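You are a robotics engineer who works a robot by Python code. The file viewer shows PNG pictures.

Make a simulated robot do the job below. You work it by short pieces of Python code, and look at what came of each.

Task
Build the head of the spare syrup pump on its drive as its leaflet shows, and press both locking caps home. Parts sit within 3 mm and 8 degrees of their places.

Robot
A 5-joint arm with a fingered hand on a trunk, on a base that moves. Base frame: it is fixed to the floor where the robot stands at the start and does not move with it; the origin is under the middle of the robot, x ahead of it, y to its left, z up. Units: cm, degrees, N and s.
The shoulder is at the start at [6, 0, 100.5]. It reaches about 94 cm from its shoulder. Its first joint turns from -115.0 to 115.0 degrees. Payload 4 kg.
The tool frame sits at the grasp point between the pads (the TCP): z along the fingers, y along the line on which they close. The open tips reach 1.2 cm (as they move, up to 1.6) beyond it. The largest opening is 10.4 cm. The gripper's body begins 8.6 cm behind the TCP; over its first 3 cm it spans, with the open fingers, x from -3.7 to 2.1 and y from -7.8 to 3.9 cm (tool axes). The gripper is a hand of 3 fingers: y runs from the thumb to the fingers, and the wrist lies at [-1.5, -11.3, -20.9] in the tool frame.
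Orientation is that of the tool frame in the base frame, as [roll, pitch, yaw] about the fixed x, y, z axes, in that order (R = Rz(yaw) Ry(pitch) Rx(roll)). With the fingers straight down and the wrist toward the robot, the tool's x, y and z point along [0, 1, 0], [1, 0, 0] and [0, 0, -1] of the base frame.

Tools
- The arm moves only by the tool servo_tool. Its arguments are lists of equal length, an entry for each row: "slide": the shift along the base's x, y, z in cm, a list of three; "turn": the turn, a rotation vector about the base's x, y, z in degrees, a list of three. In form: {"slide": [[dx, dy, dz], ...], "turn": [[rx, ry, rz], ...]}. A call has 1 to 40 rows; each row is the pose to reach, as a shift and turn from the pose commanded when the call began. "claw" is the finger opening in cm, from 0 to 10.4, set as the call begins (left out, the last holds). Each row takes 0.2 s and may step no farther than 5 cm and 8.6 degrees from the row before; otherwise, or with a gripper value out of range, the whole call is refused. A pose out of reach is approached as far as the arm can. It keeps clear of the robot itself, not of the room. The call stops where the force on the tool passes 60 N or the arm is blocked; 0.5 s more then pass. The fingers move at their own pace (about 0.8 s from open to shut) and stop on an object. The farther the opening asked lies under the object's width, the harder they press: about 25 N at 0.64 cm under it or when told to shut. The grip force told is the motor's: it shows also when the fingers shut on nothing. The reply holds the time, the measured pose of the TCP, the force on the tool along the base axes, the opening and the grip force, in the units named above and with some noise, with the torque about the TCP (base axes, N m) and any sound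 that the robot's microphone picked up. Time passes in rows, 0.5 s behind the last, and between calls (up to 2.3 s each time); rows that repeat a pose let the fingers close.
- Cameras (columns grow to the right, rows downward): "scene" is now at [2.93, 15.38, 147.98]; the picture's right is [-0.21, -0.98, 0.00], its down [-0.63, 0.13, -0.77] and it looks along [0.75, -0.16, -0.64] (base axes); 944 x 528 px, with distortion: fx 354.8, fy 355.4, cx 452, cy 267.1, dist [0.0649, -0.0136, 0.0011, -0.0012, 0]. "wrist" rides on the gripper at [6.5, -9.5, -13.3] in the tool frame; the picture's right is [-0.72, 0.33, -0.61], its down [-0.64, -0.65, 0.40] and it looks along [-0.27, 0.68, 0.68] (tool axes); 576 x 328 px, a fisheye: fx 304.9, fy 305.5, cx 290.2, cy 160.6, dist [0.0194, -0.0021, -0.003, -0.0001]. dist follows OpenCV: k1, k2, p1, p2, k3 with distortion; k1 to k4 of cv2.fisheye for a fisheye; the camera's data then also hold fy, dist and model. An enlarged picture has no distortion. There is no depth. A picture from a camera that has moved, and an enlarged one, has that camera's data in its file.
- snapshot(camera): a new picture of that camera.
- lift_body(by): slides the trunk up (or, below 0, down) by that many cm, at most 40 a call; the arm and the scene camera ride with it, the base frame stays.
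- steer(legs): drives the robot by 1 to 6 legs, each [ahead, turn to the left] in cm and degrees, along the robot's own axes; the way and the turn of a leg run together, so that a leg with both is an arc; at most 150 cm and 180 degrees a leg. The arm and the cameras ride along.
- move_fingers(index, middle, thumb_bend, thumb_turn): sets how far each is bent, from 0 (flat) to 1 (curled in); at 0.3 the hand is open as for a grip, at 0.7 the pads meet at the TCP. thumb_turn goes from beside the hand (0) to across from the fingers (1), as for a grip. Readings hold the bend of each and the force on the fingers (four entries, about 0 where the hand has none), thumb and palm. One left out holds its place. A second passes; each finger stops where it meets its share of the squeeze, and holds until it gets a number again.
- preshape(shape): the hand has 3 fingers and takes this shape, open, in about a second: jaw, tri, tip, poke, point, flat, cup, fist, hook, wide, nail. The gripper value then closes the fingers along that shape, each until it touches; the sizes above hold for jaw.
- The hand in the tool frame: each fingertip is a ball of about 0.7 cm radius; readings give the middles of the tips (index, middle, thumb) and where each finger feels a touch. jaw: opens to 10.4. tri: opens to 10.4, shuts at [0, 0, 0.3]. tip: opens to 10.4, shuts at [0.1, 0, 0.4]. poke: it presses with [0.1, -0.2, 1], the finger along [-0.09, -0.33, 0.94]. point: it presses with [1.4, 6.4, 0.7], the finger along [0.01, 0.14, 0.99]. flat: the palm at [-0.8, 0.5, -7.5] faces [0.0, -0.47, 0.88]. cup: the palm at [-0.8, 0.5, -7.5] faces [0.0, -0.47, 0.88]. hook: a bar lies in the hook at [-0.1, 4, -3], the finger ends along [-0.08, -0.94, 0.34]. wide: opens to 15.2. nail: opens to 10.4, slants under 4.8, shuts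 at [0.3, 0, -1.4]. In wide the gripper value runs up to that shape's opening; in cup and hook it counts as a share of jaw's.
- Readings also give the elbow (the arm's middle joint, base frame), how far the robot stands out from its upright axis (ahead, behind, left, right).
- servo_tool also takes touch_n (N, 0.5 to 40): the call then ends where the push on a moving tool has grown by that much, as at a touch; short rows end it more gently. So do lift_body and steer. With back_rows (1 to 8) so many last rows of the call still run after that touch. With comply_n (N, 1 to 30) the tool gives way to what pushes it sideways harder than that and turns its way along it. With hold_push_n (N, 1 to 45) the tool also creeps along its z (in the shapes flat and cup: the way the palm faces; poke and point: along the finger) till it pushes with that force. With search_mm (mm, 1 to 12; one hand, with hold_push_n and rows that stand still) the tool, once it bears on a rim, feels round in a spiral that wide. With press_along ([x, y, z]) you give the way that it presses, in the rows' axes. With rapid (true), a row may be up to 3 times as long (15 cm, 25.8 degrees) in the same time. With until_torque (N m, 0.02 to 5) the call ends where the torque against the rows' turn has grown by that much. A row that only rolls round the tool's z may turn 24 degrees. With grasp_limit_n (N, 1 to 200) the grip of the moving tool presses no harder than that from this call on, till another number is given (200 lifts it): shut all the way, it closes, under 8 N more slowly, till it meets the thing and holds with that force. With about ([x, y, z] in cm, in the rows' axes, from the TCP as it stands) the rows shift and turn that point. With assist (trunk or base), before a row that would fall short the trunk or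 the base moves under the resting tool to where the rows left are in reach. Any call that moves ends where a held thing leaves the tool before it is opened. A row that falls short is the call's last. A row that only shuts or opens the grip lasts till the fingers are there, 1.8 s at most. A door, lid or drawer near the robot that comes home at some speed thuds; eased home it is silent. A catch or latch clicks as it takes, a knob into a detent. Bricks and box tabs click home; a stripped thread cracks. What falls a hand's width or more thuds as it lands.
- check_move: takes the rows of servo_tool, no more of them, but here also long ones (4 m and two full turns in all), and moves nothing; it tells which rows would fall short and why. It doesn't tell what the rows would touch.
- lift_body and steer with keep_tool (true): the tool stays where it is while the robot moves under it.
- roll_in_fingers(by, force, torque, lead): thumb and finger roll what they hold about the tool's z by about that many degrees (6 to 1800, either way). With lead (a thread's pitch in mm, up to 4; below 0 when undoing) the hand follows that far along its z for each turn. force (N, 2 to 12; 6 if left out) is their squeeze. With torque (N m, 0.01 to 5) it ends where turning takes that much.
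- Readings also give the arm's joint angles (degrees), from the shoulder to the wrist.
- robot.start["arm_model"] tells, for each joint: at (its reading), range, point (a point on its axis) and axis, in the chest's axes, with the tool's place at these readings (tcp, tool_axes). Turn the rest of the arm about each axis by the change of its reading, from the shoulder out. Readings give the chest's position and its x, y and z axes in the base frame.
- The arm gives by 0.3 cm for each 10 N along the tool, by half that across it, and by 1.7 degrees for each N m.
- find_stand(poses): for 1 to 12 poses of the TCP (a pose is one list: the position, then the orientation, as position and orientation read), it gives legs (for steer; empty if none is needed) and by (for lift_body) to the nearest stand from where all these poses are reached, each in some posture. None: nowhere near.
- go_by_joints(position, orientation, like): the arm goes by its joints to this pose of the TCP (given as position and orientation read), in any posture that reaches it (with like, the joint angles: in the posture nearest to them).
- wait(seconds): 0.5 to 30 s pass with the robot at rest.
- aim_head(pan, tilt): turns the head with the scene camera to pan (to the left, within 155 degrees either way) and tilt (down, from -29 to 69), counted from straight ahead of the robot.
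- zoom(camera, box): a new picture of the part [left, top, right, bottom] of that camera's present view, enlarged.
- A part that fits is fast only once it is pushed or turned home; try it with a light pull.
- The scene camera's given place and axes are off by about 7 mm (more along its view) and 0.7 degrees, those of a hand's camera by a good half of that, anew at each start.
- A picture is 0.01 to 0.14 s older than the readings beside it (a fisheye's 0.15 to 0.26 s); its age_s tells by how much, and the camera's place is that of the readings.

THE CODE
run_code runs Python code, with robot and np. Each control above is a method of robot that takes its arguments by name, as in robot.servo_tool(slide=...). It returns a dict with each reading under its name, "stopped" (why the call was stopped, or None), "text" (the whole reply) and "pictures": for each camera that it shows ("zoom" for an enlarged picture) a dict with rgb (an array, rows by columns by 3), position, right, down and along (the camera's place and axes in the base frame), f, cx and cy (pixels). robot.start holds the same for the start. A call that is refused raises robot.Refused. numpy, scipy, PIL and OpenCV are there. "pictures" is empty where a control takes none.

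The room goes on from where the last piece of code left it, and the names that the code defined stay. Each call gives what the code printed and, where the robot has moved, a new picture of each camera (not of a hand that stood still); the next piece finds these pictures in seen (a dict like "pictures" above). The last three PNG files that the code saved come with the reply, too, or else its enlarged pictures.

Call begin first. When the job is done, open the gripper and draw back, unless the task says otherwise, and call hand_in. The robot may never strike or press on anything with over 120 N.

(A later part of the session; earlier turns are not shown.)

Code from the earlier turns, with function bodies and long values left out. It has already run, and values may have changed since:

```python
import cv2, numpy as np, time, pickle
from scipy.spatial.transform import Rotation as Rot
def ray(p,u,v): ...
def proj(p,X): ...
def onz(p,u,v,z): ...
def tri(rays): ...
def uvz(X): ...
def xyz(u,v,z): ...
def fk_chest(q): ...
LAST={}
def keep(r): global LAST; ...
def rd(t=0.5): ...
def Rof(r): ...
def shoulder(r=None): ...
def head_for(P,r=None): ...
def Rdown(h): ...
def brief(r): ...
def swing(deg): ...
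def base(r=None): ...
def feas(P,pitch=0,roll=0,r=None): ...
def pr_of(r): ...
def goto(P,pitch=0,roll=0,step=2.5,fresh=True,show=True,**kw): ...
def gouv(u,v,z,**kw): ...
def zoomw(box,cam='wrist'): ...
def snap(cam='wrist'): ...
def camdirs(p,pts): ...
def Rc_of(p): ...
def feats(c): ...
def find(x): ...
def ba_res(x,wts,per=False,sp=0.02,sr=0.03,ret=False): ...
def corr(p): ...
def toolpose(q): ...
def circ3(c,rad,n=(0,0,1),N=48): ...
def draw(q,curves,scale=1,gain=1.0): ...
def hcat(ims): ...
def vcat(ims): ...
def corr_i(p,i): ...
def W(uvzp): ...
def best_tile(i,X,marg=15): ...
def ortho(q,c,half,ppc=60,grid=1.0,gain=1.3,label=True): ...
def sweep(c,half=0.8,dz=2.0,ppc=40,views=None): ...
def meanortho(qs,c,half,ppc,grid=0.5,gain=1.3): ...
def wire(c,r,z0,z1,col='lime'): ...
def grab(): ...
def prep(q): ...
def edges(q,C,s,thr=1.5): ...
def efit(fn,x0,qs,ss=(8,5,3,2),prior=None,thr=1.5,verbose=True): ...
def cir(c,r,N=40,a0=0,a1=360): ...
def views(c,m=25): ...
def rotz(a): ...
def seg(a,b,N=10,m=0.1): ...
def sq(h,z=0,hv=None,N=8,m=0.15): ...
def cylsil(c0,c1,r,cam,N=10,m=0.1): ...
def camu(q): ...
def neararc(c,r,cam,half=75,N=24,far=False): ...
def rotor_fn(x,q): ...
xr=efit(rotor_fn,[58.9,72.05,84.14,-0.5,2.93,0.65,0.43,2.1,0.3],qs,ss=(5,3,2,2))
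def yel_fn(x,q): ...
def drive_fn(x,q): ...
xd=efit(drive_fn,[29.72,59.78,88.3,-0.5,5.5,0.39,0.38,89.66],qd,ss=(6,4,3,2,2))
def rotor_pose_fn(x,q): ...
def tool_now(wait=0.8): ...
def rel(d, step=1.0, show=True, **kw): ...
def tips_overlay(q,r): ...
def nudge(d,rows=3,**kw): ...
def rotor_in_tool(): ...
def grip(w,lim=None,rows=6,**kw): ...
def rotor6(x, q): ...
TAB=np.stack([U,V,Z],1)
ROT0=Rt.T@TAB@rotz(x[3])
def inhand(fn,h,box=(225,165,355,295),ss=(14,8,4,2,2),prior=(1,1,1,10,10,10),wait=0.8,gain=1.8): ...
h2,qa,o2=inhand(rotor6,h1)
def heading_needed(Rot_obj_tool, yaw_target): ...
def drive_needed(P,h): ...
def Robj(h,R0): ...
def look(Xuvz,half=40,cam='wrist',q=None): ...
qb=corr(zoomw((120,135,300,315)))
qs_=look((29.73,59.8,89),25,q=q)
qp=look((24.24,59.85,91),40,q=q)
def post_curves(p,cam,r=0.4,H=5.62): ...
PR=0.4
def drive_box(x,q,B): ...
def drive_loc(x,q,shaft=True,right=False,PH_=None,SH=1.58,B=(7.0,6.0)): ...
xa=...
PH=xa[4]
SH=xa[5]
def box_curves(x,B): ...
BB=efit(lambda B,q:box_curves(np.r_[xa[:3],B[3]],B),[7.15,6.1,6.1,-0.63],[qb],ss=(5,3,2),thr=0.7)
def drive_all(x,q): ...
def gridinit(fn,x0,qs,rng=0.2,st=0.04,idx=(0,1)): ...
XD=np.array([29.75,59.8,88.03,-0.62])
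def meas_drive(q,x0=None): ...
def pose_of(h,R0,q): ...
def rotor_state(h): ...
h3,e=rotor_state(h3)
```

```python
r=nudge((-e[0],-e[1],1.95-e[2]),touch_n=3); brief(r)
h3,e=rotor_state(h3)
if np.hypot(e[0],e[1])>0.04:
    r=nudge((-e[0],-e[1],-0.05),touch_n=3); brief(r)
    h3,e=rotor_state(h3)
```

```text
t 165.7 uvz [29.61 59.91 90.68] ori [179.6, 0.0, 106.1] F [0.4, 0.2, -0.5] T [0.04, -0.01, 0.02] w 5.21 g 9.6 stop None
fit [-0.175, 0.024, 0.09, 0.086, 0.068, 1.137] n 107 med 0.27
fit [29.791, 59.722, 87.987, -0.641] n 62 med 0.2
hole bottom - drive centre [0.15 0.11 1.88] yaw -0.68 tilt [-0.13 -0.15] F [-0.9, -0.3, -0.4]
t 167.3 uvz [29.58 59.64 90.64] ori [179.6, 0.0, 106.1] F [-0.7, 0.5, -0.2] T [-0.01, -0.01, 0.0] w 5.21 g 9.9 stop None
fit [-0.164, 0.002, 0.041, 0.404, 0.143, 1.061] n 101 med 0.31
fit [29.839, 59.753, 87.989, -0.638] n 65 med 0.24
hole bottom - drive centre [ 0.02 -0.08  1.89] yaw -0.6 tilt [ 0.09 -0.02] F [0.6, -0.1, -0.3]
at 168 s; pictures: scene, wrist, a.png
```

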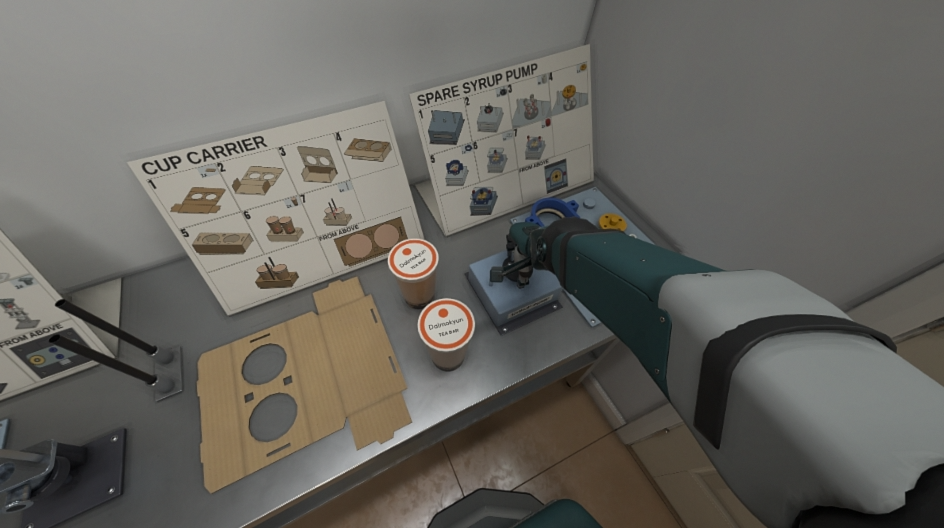

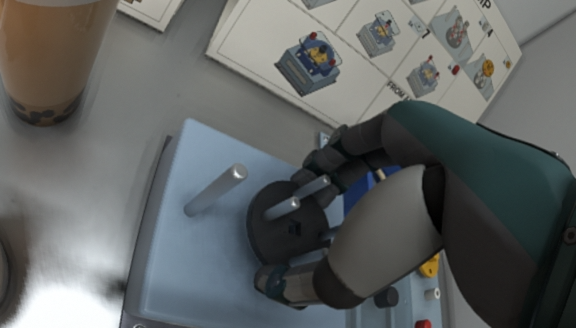

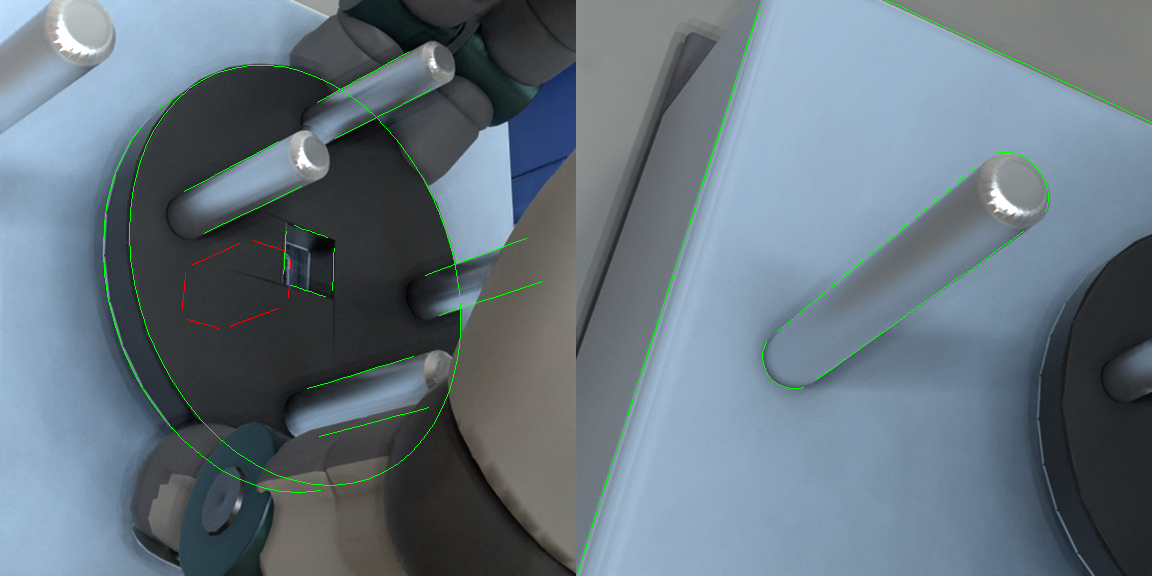

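```python
def path(ds,**kw):
    r=keep(robot.servo_tool(slide=[[float(a) for a in W(d)] for d in ds],turn=[[0,0,0]]*len(ds),**kw)); brief(r)
    ex=[l for l in r['text'].split('\n') if not l.split(':')[0] in ('time','position','orientation','contact_force','ft_torque','gripper_width','grasp_force','shape','bend','finger forces','fingertips','touch','joint angles','elbow','trunk travel left (down, up)','robot x, y, heading','stands out','chest position','chest axes','head pan, tilt',"joints allow a turn about the tool's z of")]
    if ex: print('  ',ex)
    return r
def down(dz,off=(0,0),st=0.1,**kw):
    n=int(np.ceil(abs(dz)/st)); return path([(off[0],off[1],-dz*(i+1)/n) for i in range(n)],**kw)
r=down(1.3,off=(-0.01,0.05),touch_n=2.5)
h3,e=rotor_state(h3)
```

```text
t 171.1 uvz [29.53 59.69 89.21] ori [179.6, 0.0, 106.1] F [0.2, 0.9, 0.1] T [-0.01, -0.03, -0.02] w 5.21 g 10.1 stop None
fit [-0.119, -0.026, -0.017, 0.452, 0.42, 0.521] n 96 med 0.21
fit [29.698, 59.835, 87.996, -0.652] n 60 med 0.19
hole bottom - drive centre [-0.02 -0.09  0.57] yaw -0.03 tilt [ 0.21 -0.05] F [1.0, 0.2, 0.8]
at 172 s; pictures: scene, wrist, a.png
```

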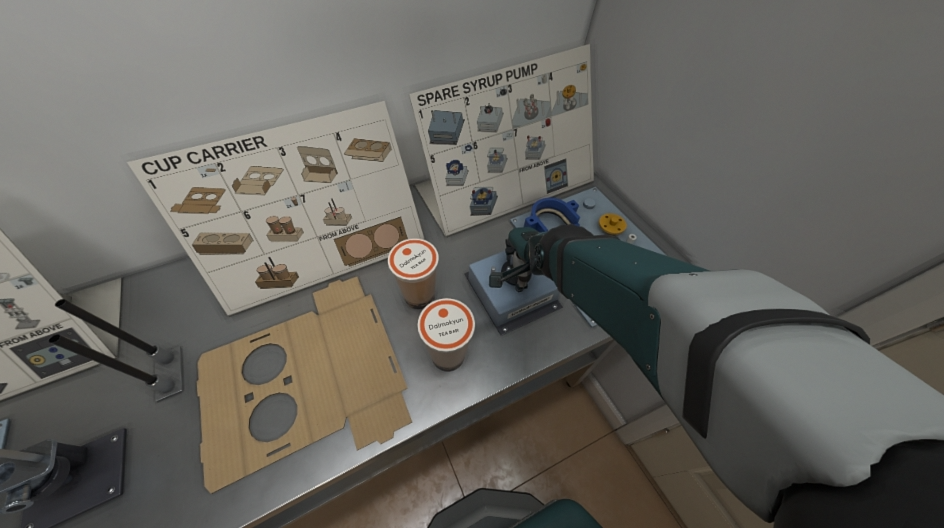

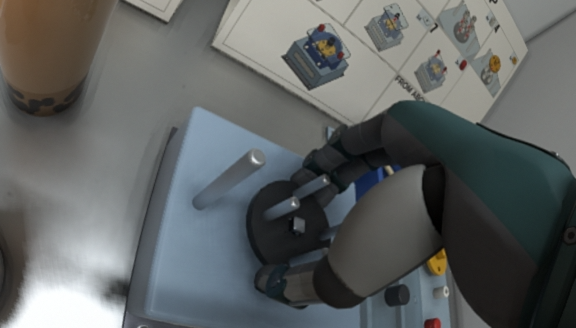

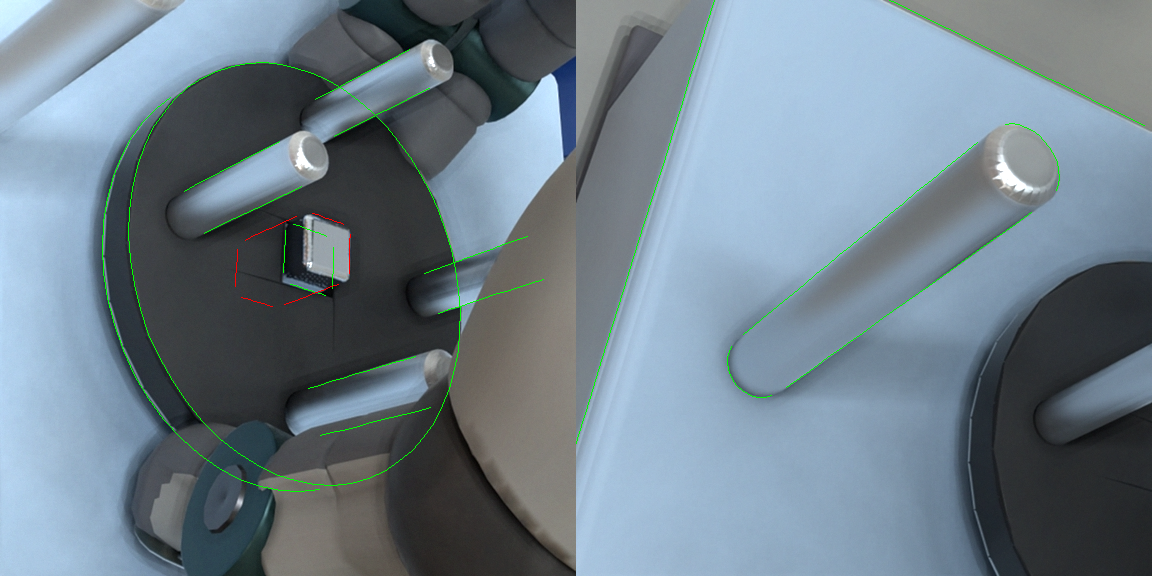

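```python
r=down(0.7,st=0.06,touch_n=2.5)
print(r.get('touch'),r['finger forces'])
h3,e=rotor_state(h3)
r=nudge((0,0,0.08))
r=grip(7.2)
r=rel((0,0,6),step=1.0)
r,q,Pt,Rt=tool_now()
qa=look((29.73,59.8,89),52,q=q)
x,qp=meas_drive(q)
xro=efit(rotor_pose_fn,[x[0],x[1],88.68,-0.6],[qa],ss=(14,8,4,2,2),prior=[1,1,1,5])
print('rotor rel. drive',xro-x)
draw(qa,[(l,'lime') for l in rotor_pose_fn(xro,qa)],gain=1.8).save('b.png')
```

```text
t 172.9 uvz [29.53 59.71 89.21] ori [179.6, 0.0, 106.1] F [0.6, 0.1, 0.5] T [0.0, 0.01, -0.03] w 5.21 g 9.9 stop stopped in row 2: the force on the tool changed by as much as was asked; the commanded pose now lies on the row's line, as far along as the tool got
   ["stopped in row 2: the force on the tool changed by as much as was asked; the commanded pose now lies on the row's line, as far along as the tool got"]
[[0.5, 3.01, 0.33], [-0.98, 2.94, 0.55], [0.02, -2.92, 0.31]] [5.7, 4.5, 0.0, 0.0, 10.3, 0.1]
fit [-0.119, 0.018, 0.079, 0.274, 1.417, 1.408] n 104 med 0.25
fit [29.718, 59.847, 87.986, -0.645] n 62 med 0.16
hole bottom - drive centre [-0.01 -0.06  0.52] yaw -0.92 tilt [ 1.01 -0.7 ] F [1.1, 0.2, 1.5]
t 176.6 uvz [29.42 59.63 89.2 ] ori [179.6, 0.0, 106.1] F [0.4, -0.4, 0.0] T [0.03, 0.01, 0.03] w 7.27 g 0.1 stop None
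  tips [[0.67, 4.28, 0.42], [-1.14, 4.3, 0.37], [0.05, -4.36, 0.34]] ff [0.1, 0.0, 0.1, 0.1, 0.1, 0.1]
t 178.3 uvz [29.5  59.78 95.14] ori [180.0, 0.0, 106.1] F [0.0, 0.3, 0.1] T [-0.03, -0.01, 0.03] w 7.27 g 0.1 stop None
fit [29.734, 59.698, 87.977, -0.613] n 87 med 0.16
fit [29.692, 59.67, 88.658, -0.556] n 118 med 0.27
rotor rel. drive [-0.04 -0.03  0.68  0.06]
at 179 s; pictures: scene, wrist, a.png, b.png
```

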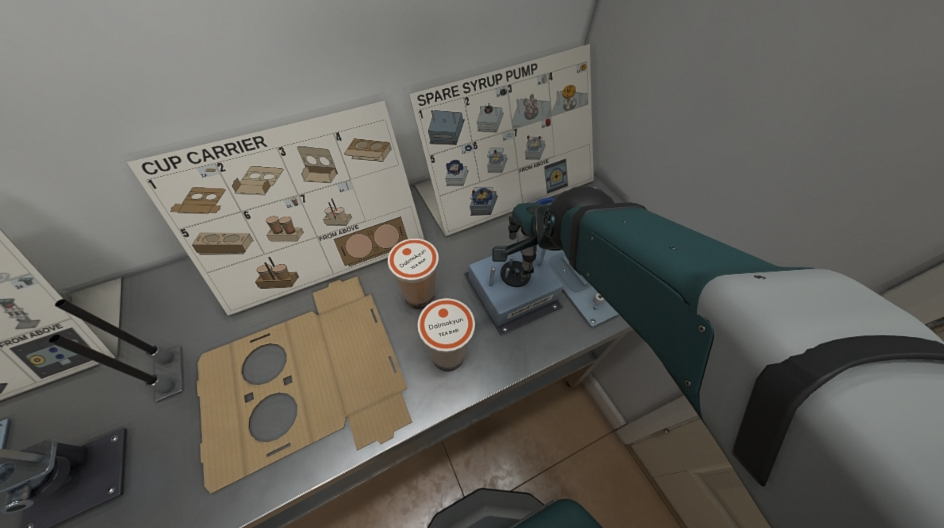

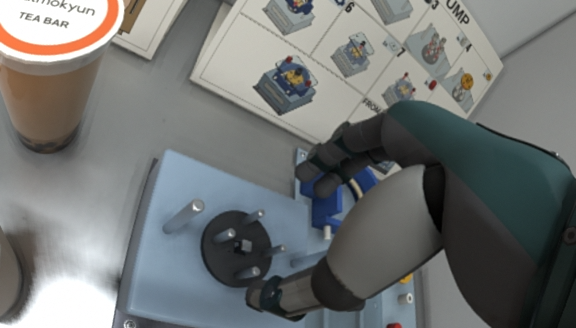

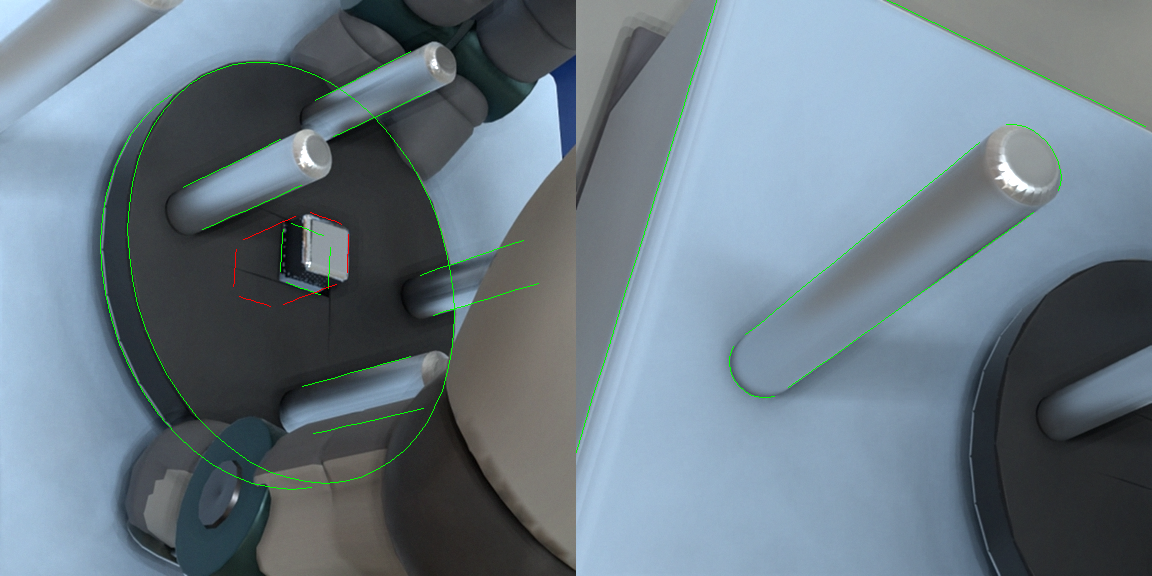

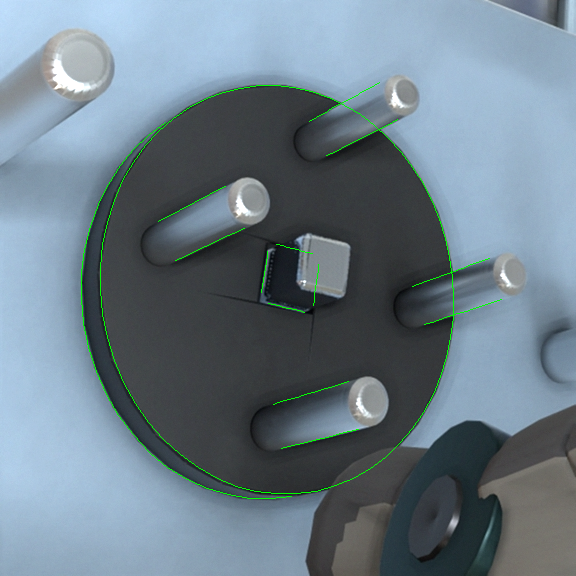

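```python
r=gouv(31,56,101)
r=brief(robot.steer(legs=[[18,0]])); print(base(),uvz(shoulder()))
for shape in ['tri','jaw']:
    r=keep(robot.preshape(shape=shape))
    for w in (3.0,1.6,1.0):
        r=keep(robot.servo_tool(slide=[[0,0,0]]*4,turn=[[0,0,0]]*4,claw=w)); print(shape,w,r['fingertips'],r['gripper_width'])
r=gouv(47,51,93,claw=9)
r,q,Pt,Rt=tool_now()
qa=look((43.5,49.6,83.5),36,q=q); qb=look((48.6,49.6,83.5),36,q=q)
hcat([draw(qa,wire((43.5,49.8),0.79,82.66,84.42),gain=1.4),draw(qb,wire((48.6,49.6),0.9,82.66,84.2),gain=1.4)]).save('a.png')
```

```text
t 180.6 uvz [ 31.12  55.91 101.25] ori [179.9, 0.1, 103.3] F [0.4, 0.3, -1.0] T [0.01, 0.05, 0.02] w 7.27 g 0.0 stop None
t 182.1 uvz [ 49.12  55.64 101.24] ori [179.9, 0.1, 103.1] F [-0.6, 0.1, -0.5] T [-0.03, -0.02, -0.03] w 7.27 g 0.0 stop None
[ 22.26   5.72 -53.  ] [ 27.96   5.71 100.6 ]
tri 3.0 [[0.89, 2.21, 0.38], [-0.87, 2.19, 0.39], [-0.02, -2.22, 0.25]] 3.12
tri 1.6 [[0.8, 1.37, 0.43], [-0.92, 1.46, 0.36], [0.01, -1.7, 0.2]] 1.39
tri 1.0 [[0.9, 1.12, 0.46], [-0.9, 1.09, 0.42], [0.01, -0.92, 0.22]] 0.9
jaw 3.0 [[0.62, 2.17, 0.37], [-1.19, 2.24, 0.38], [-0.04, -2.27, 0.34]] 2.96
jaw 1.6 [[0.56, 1.46, 0.42], [-1.09, 1.45, 0.37], [-0.03, -1.64, 0.29]] 1.75
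jaw 1.0 [[0.61, 1.18, 0.39], [-1.05, 1.14, 0.4], [-0.05, -1.3, 0.32]] 1.0
t 196.6 uvz [46.89 50.69 92.91] ori [179.9, 0.0, 103.1] F [0.2, 0.0, 0.1] T [0.02, -0.01, -0.02] w 8.94 g 0.0 stop None
at 197 s; pictures: scene, wrist, a.png
```

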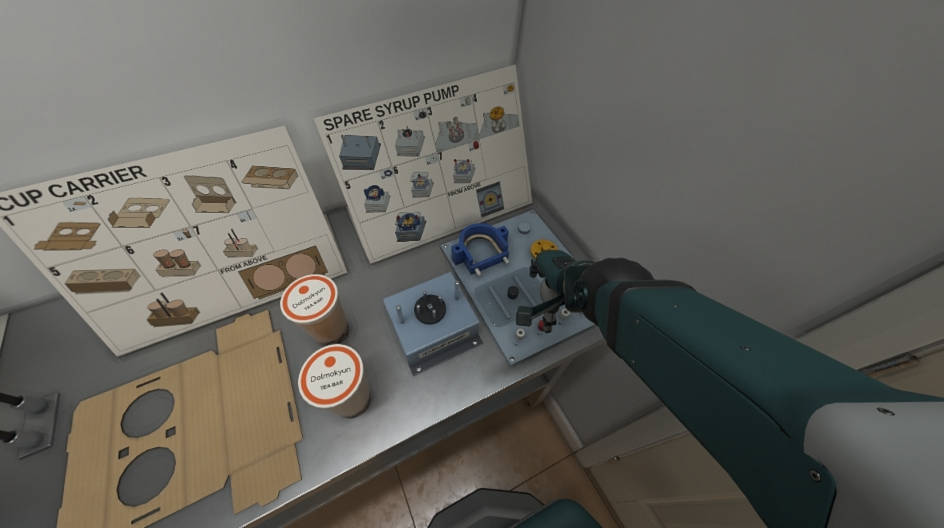

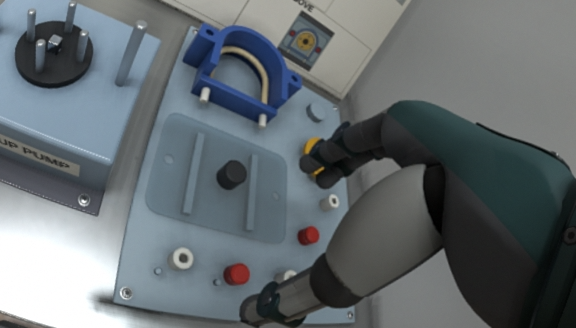

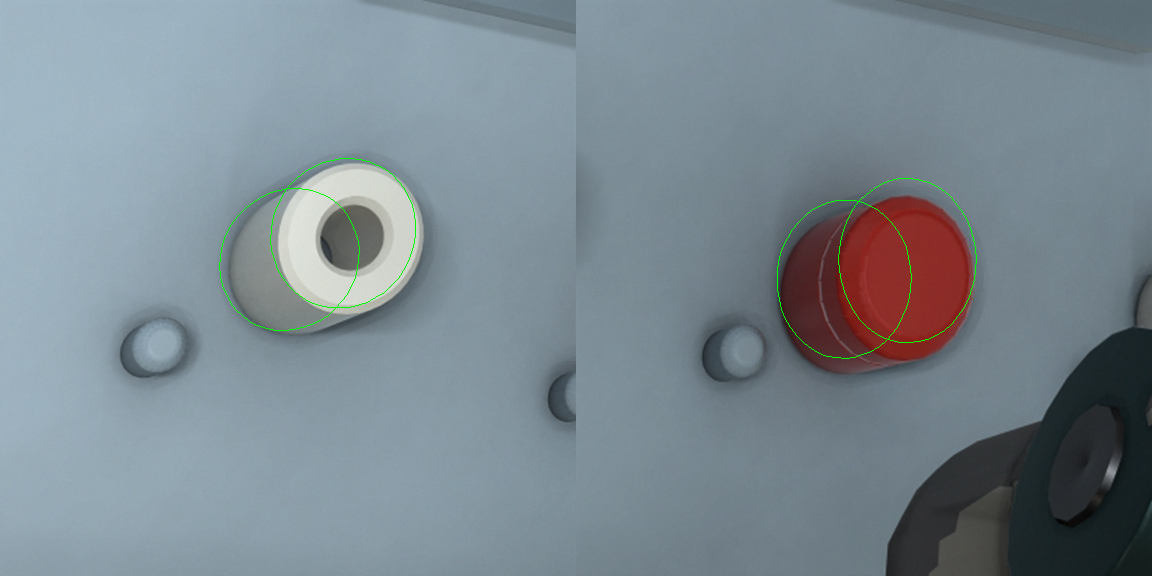

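```python
def roller_fn(x,q):
    u,v,z,R,H,r1,r2=x; c=np.array([u,v,z]); cam=camu(q)
    L=[neararc(c-[0,0,0.06],R,cam,80,20,far=True),neararc(c-[0,0,H-0.04],R,cam,80,20),neararc(c-[0,0,0.08],r1,cam,70,14,far=True),neararc(c,r2,cam,70,14,far=True)]+cylsil(c-[0,0,0.1],c-[0,0,H-0.1],R,cam,8)
    return [W(l) for l in L]
qv=views((43.5,49.8,84),25)
xro1=efit(roller_fn,[43.5,49.8,84.42,0.8,1.76,0.35,0.43],qv,ss=(3,2,2))
x1=efit(roller_fn,xro1+[0.07,-0.05,0,0,0,0,0],[qa],ss=(8,4,2,2),prior=[1,1,0.002,1,1,1,1])
def cap_fn(x,q):
    u,v,z,R,H=x; c=np.array([u,v,z]); cam=camu(q)
    L=[neararc(c-[0,0,0.08],R,cam,80,20,far=True),neararc(c-[0,0,H-0.04],R,cam,80,20)]+cylsil(c-[0,0,0.15],c-[0,0,H-0.1],R,cam,8)
    return [W(l) for l in L]
qc=views((48.6,49.5,84),25)
xc1=efit(cap_fn,[48.55,49.5,84.2,0.9,1.55],qc,ss=(6,4,2,2))
xc2=efit(cap_fn,xc1,[qb],ss=(12,8,4,2,2),prior=[1,1,0.002,1,1])
xs=efit(cap_fn,[42.3,48.5,83.15,0.28,0.5],[qa],ss=(20,10,4,2),prior=[1,1,0.05,0.05,0.05])
print(uvz(onz(qa,158,343,83.15)),uvz(onz(qb,742-576,351,83.15)))
hcat([draw(qa,[(l,'lime') for l in roller_fn(x1,qa)],gain=1.4),draw(qb,[(l,'lime') for l in cap_fn(xc2,qb)],gain=1.4),draw(qv[0],[(l,'lime') for l in roller_fn(xro1,qv[0])],gain=1.4)]).save('a.png')
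ortho(q,(52,54,84.3),(11,8),45).save('b.png')
```

```text
fit [43.5, 49.794, 84.458, 0.79, 1.817, 0.352, 0.331] n 414 med 0.15
fit [43.596, 49.762, 84.458, 0.797, 1.849, 0.352, 0.328] n 63 med 0.09
fit [48.519, 49.451, 84.198, 0.886, 1.514] n 162 med 0.09
fit [48.624, 49.421, 84.198, 0.892, 1.547] n 37 med 0.1
fit [42.151, 48.651, 83.15, 0.262, 0.52] n 35 med 0.21
[42.15 48.67 83.15] [47.15 48.6  83.15]
at 197 s; pictures: a.png, b.png
```

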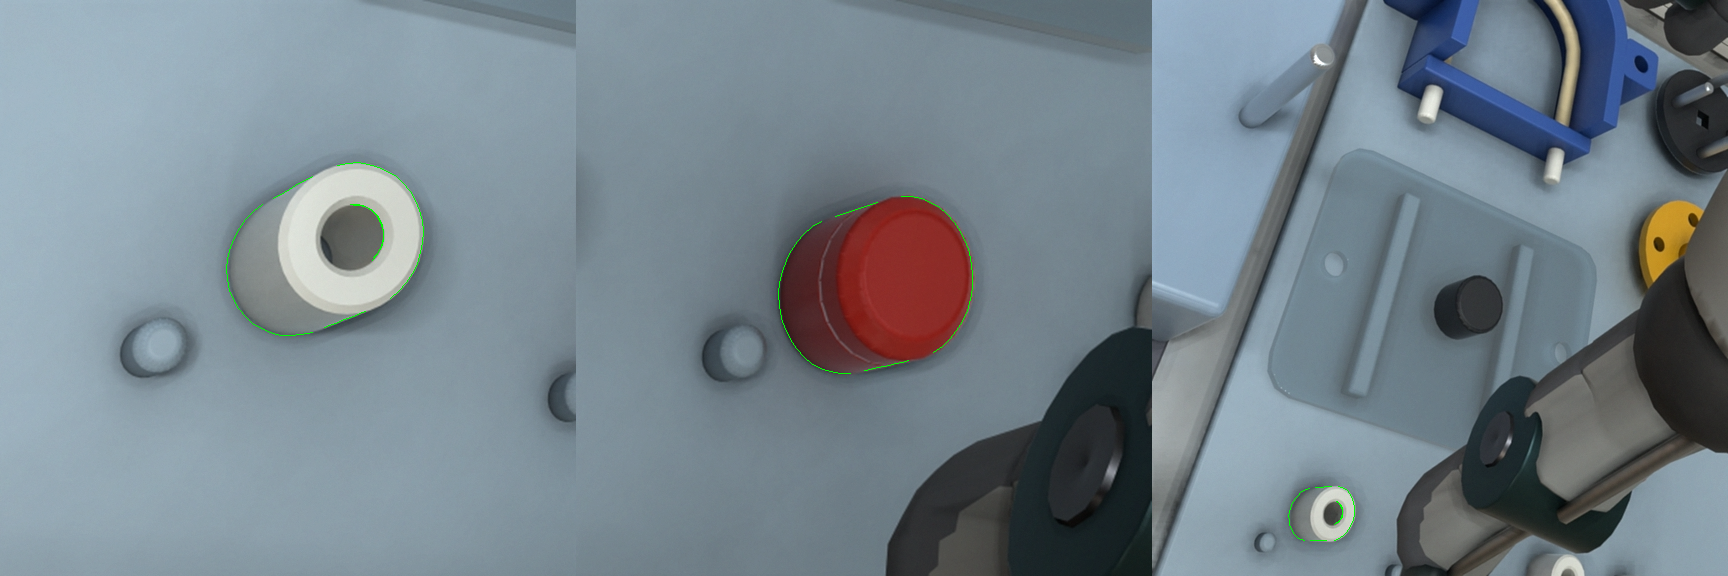

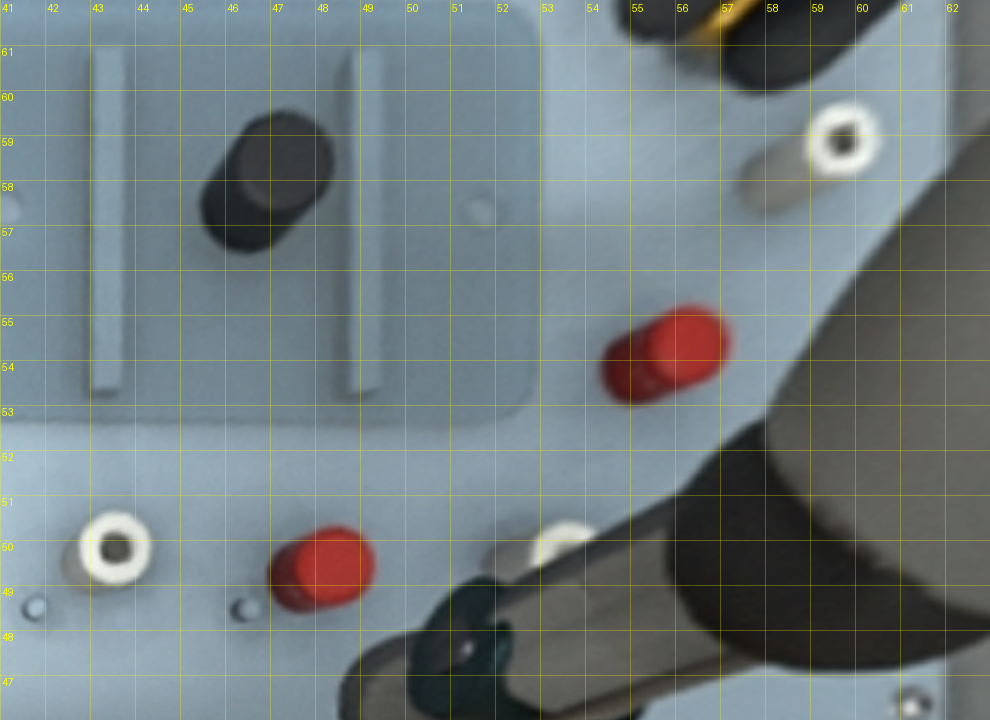

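```python
r=gouv(44,51,95)
r=brief(robot.steer(legs=[[3,0]])); print(base(),uvz(shoulder()))
r=keep(robot.preshape(shape='tri'))
ROL=[0.797,1.82,0.352]
def roller_xy(x,q):
    c=np.array(x[:3]); cam=camu(q); R,H,r1=ROL
    L=[neararc(c-[0,0,0.06],R,cam,80,20,far=True),neararc(c-[0,0,H-0.04],R,cam,80,20),neararc(c-[0,0,0.08],r1,cam,70,14,far=True)]+cylsil(c-[0,0,0.1],c-[0,0,H-0.1],R,cam,8)
    return [W(l) for l in L]
def find_part(fn,x0,rng=0.3,half=32,zprior=0.03):
    r,q,Pt,Rt=tool_now(); qa=look(np.array(x0[:3])-[0,0,0.7],half,q=q)
    x=gridinit(fn,x0,[qa],rng,0.03); x=efit(fn,x,[qa],ss=(5,3,2,2),prior=[1,1,zprior]+[1]*(len(x0)-3))
    return x,qa,Pt,Rt,r
def approach_cyl(fn,x0,zg,opening,yoff=0.1,rng=0.3):
    # yoff: where the part's axis shall lie along tool y
    r=gouv(x0[0],x0[1],zg+4.5,claw=opening)
    x,qa,Pt,Rt,r=find_part(fn,x0,rng); o=[draw(qa,[(l,'lime') for l in fn(x,qa)],gain=1.4)]
    tgt=W(x[:3])-Rt@np.array([0,yoff,0]); tgt[2]=zg+0.15
    r=rel(uvz(tgt-Pt),step=0.5,touch_n=3)
    for i in range(3):
        x,qa,Pt,Rt,r=find_part(fn,x,0.18,half=40)
        tgt=W(x[:3])-Rt@np.array([0,yoff,0]); tgt[2]=zg+x[2]-x0[2]; d=uvz(tgt-Pt); print('part in tool',Rt.T@(W(x[:3])-Pt),'d',d)
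        if np.hypot(d[0],d[1])<0.08 and abs(d[2])<0.1 or i==2: break
        nudge(d,touch_n=3)
    o.append(draw(qa,[(l,'lime') for l in fn(x,qa)]+tips_overlay(qa,r),gain=1.4)); hcat(o).save('a.png')
    return x,Pt,Rt
x,Pt,Rt=approach_cyl(roller_xy,[43.55,49.78,84.46],84.3,2.7)
```

```text
t 198.8 uvz [44.16 51.01 95.04] ori [-179.9, 0.0, 106.2] F [-0.1, -0.1, -0.3] T [-0.05, -0.01, 0.03] w 8.94 g 0.1 stop None
t 200.0 uvz [47.07 51.09 94.97] ori [-180.0, -0.1, 106.3] F [0.0, -0.4, -0.2] T [-0.02, 0.0, 0.03] w 8.94 g 0.0 stop None
[ 24.97   5.98 -53.6 ] [ 31.13   5.81 100.44]
t 202.5 uvz [43.6  49.76 88.68] ori [-179.8, 0.0, 109.9] F [-0.7, -0.3, -0.1] T [0.02, -0.03, -0.01] w 3.88 g 4.4 stop None
fit [43.681, 49.684, 84.456] n 50 med 0.18
t 205.5 uvz [43.54 49.55 84.54] ori [-179.8, 0.0, 109.9] F [-0.1, 0.4, -0.2] T [0.01, 0.0, 0.02] w 2.9 g 0.1 stop None
fit [43.575, 49.75, 84.439] n 43 med 0.24
part in tool [0.06 0.14 0.03] d [-0.04  0.06 -0.19]
fit [43.514, 49.65, 84.413] n 42 med 0.28
part in tool [ 0.07  0.08 -0.12] d [-0.07  0.   -0.04]
at 208 s; pictures: scene, wrist, a.png
```

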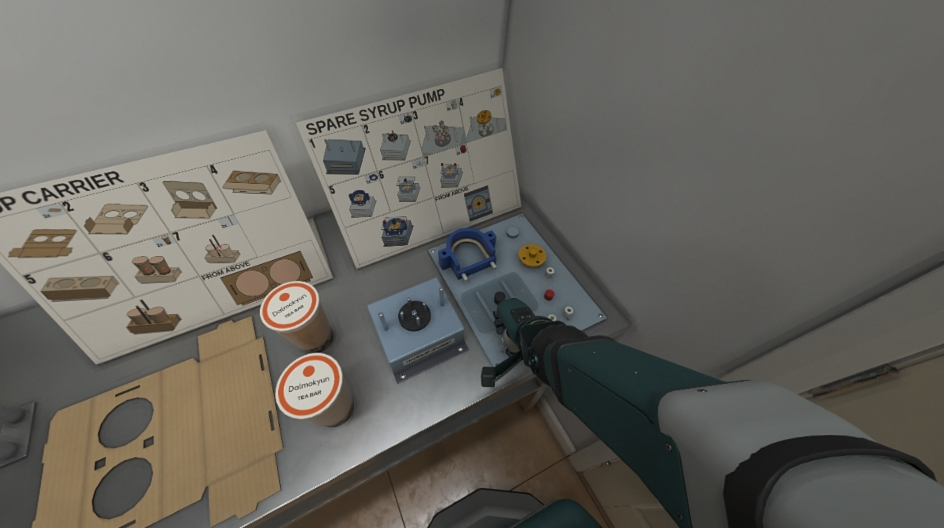

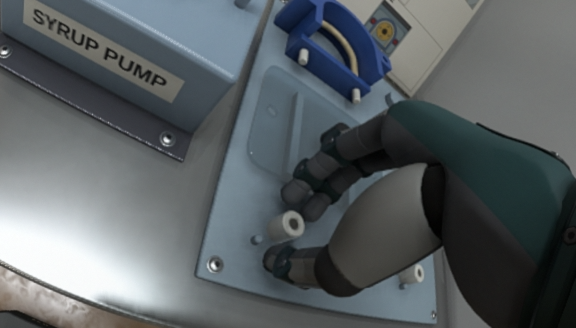

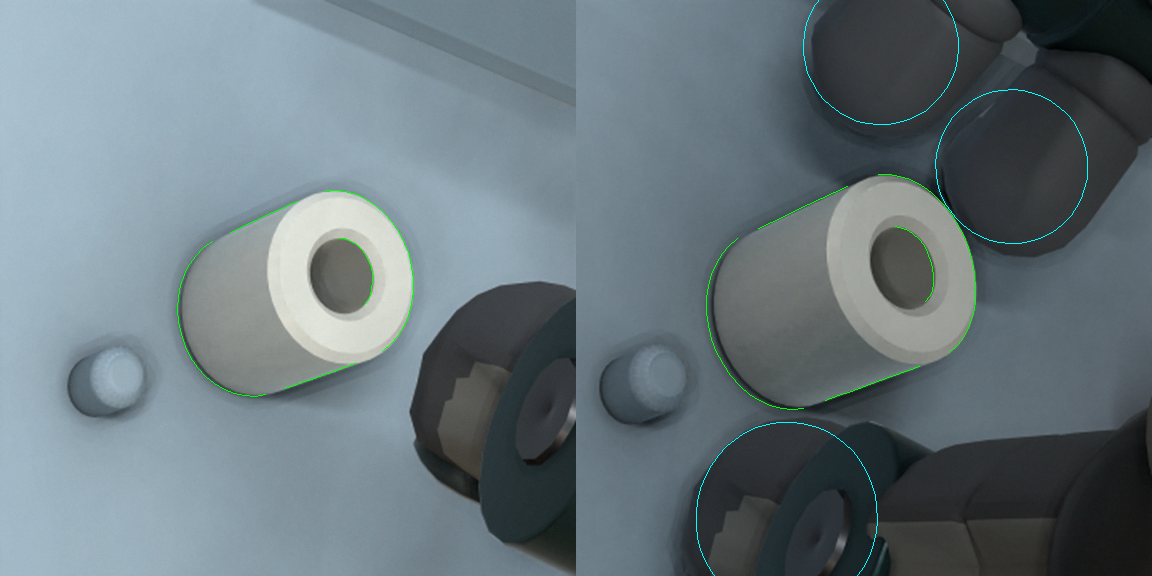

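```python
def cyl_frame(h,q):
    Pt,Rt=toolpose(q); R=Rt@Rot.from_rotvec(np.radians([h[3],h[4],0])).as_matrix()@np.diag([1,-1,-1.]); c=Pt+Rt@np.array(h[:3]); return c,R
def roller5(h,q):
    c,R=cyl_frame(h,q); cam=R.T@(q['position']-c); Rr=0.797; a=np.degrees(np.arctan2(cam[1],cam[0]))
    L=[neararc((0,0,-0.06),Rr,cam,80,20,far=True),cir((0,0,-1.72),Rr,14,a-80,a+10),neararc((0,0,-0.08),0.352,cam,70,14,far=True),neararc((0,0,-0.07),Rr,cam,70,16)]+cylsil((0,0,-0.1),(0,0,-1.7),Rr,cam,10)
    return [l@R.T+c for l in L]
CBOX=(255,185,335,265)
def cyl_inhand(fn,h,zp=0.02,init=True,wait=0.8):
    r=rd(wait); qa=corr(zoomw(CBOX))
    if init: h=gridinit(fn,h,[qa],0.24,0.03)
    h=efit(fn,h,[qa],ss=(6,4,2,2),prior=(1,1,zp,10,10))
    return h,qa,draw(qa,[(l,'lime') for l in fn(h,qa)],gain=1.4)
hc=np.r_[Rt.T@(W(x[:3])-Pt),0,0]
r=grip(0,6)
hc1,qa,o1=cyl_inhand(roller5,hc)
r=rel((0,0,3),step=0.6)
hc2,qa,o2=cyl_inhand(roller5,hc1,zp=1)
hcat([o1,o2,draw(qa,[],gain=1.4)]).save('a.png')
```

```text
t 210.3 uvz [43.5  49.53 84.4 ] ori [-179.8, 0.0, 109.9] F [-0.6, -1.1, -0.2] T [0.02, 0.0, -0.03] w 1.11 g 5.4 stop None
  tips [[0.73, 1.12, 0.43], [-0.81, 1.02, 0.35], [-0.01, -1.36, 0.23]] ff [2.5, 2.9, 0.0, 0.0, 4.5, 0.1]
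fit [0.032, -0.032, -0.105, 1.929, -0.795] n 49 med 0.23
t 212.5 uvz [43.45 49.64 87.47] ori [179.6, 0.1, 109.9] F [-0.6, 1.0, -0.7] T [0.04, 0.0, 0.0] w 1.1 g 6.2 stop None
fit [-0.016, 0.035, -0.006, 2.179, -0.483] n 53 med 0.2
at 213 s; pictures: scene, wrist, a.png
```

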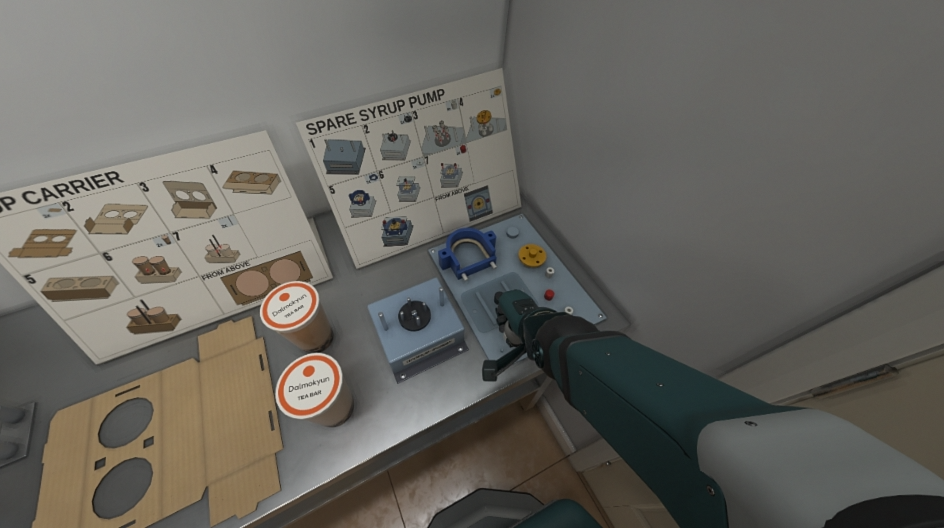

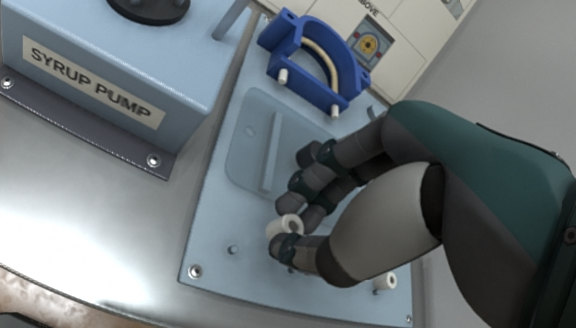

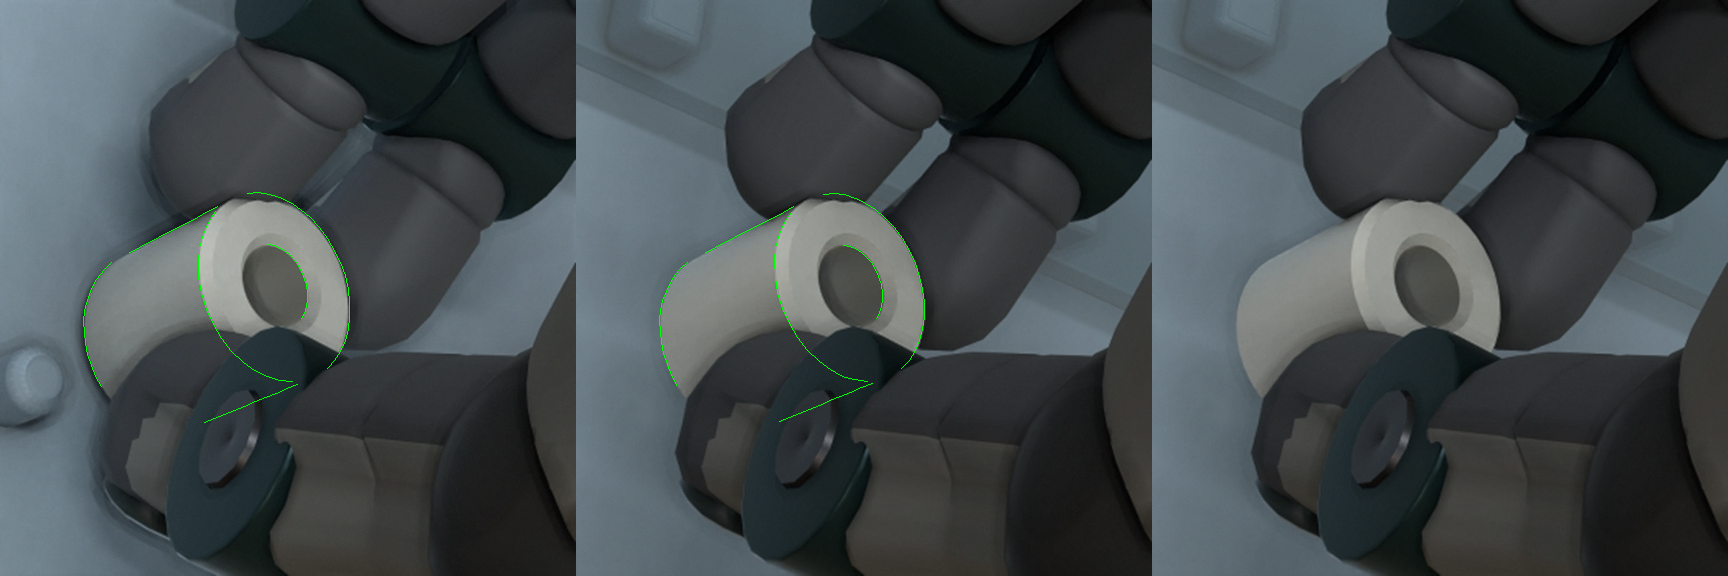

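```python
PINH=2.62
def pin_xy(xr_,k): return np.array(xr_[:3])+rotz(xr_[3]+90*k)@[2.1,0,0]   # k:0=E,1=N,2=W,3=S
def rotor_vis(x,q,pins=(1,2)):
    u,v,z,a=x[:4]; c=np.array([u,v,z]); cam=camu(q)
    L=[cir(c,xr[4],30,100,250),cir(c-[0,0,xr[5]],xr[4],20,170,250)]
    for k in pins:
        p=pin_xy(x,k); L+=cylsil(p+[0,0,PZ.get(k,0)],p+[0,0,2.5],0.3,cam)+[neararc(p+[0,0,PINH],0.3,cam,70,10,far=True)]
    return [W(l) for l in L]
PZ={}
RREL=np.array([-0.04,-0.03,0.66,0.0])
def roller_state(h,k,zp=0.03):
    r,q,Pt,Rt=tool_now()
    qa=corr(zoomw(CBOX)); h=efit(roller5,h,[qa],ss=(6,4,2,2),prior=(1,1,zp,10,10),verbose=False)
    x,qp=meas_drive(q); xr_=x+RREL
    c,R=cyl_frame(h,qa); b=uvz(c+R@[0,0,-1.8]); p=pin_xy(xr_,k)+[0,0,PINH+0.06]
    qw=corr(zoomw((195,150,345,300)))
    tilt=np.degrees(uvz(R[:,2])[:2])
    print('h',h,'bottom - pin top',b-p,'tilt',tilt,'F',r['contact_force'])
    hcat([draw(qa,[(l,'lime') for l in roller5(h,qa)],gain=1.4),draw(qw,[(l,'lime') for l in rotor_vis(xr_,qw,(0,1,2,3))],gain=1.6),draw(qp,[(l,'lime') for l in drive_all(x,qp)],gain=1.5)]).save('a.png')
    return h,b-p,tilt
def relp(d,pitch,roll=0,step=1.0,**kw):
    return goto(np.array(LAST['position'])+W(d),pitch=pitch,roll=roll,step=step,fresh=False,**kw)
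hc2[2]=-0.05
r=gouv(43.5,50,98.5)
p=pin_xy(XD+RREL,3)
r=gouv(p[0],p[1],98.5)
r=gouv(p[0],p[1],94.3,touch_n=3)
hc3,e,tilt=roller_state(hc2,3)
```

```text
t 215.2 uvz [43.55 49.8  98.2 ] ori [180.0, 0.1, 109.9] F [0.5, -0.6, 0.2] T [0.06, -0.03, 0.01] w 1.1 g 6.1 stop None
t 217.7 uvz [29.53 57.71 98.9 ] ori [179.9, 0.0, 127.6] F [-0.2, -0.3, 0.2] T [-0.01, -0.05, 0.0] w 0.95 g 6.1 stop None
t 220.4 uvz [30.03 57.64 94.34] ori [-179.8, 0.1, 127.3] F [0.3, 0.5, 1.0] T [0.01, -0.01, -0.02] w 0.95 g 6.0 stop None
fit [29.82, 59.774, 87.95, -0.656] n 60 med 0.3
h [-0.02  0.   -0.05  3.18  5.1 ] bottom - pin top [ 0.2  -0.    1.27] tilt [4.79 3.25] F [0.9, -0.1, 0.4]
at 221 s; pictures: scene, wrist, a.png
```

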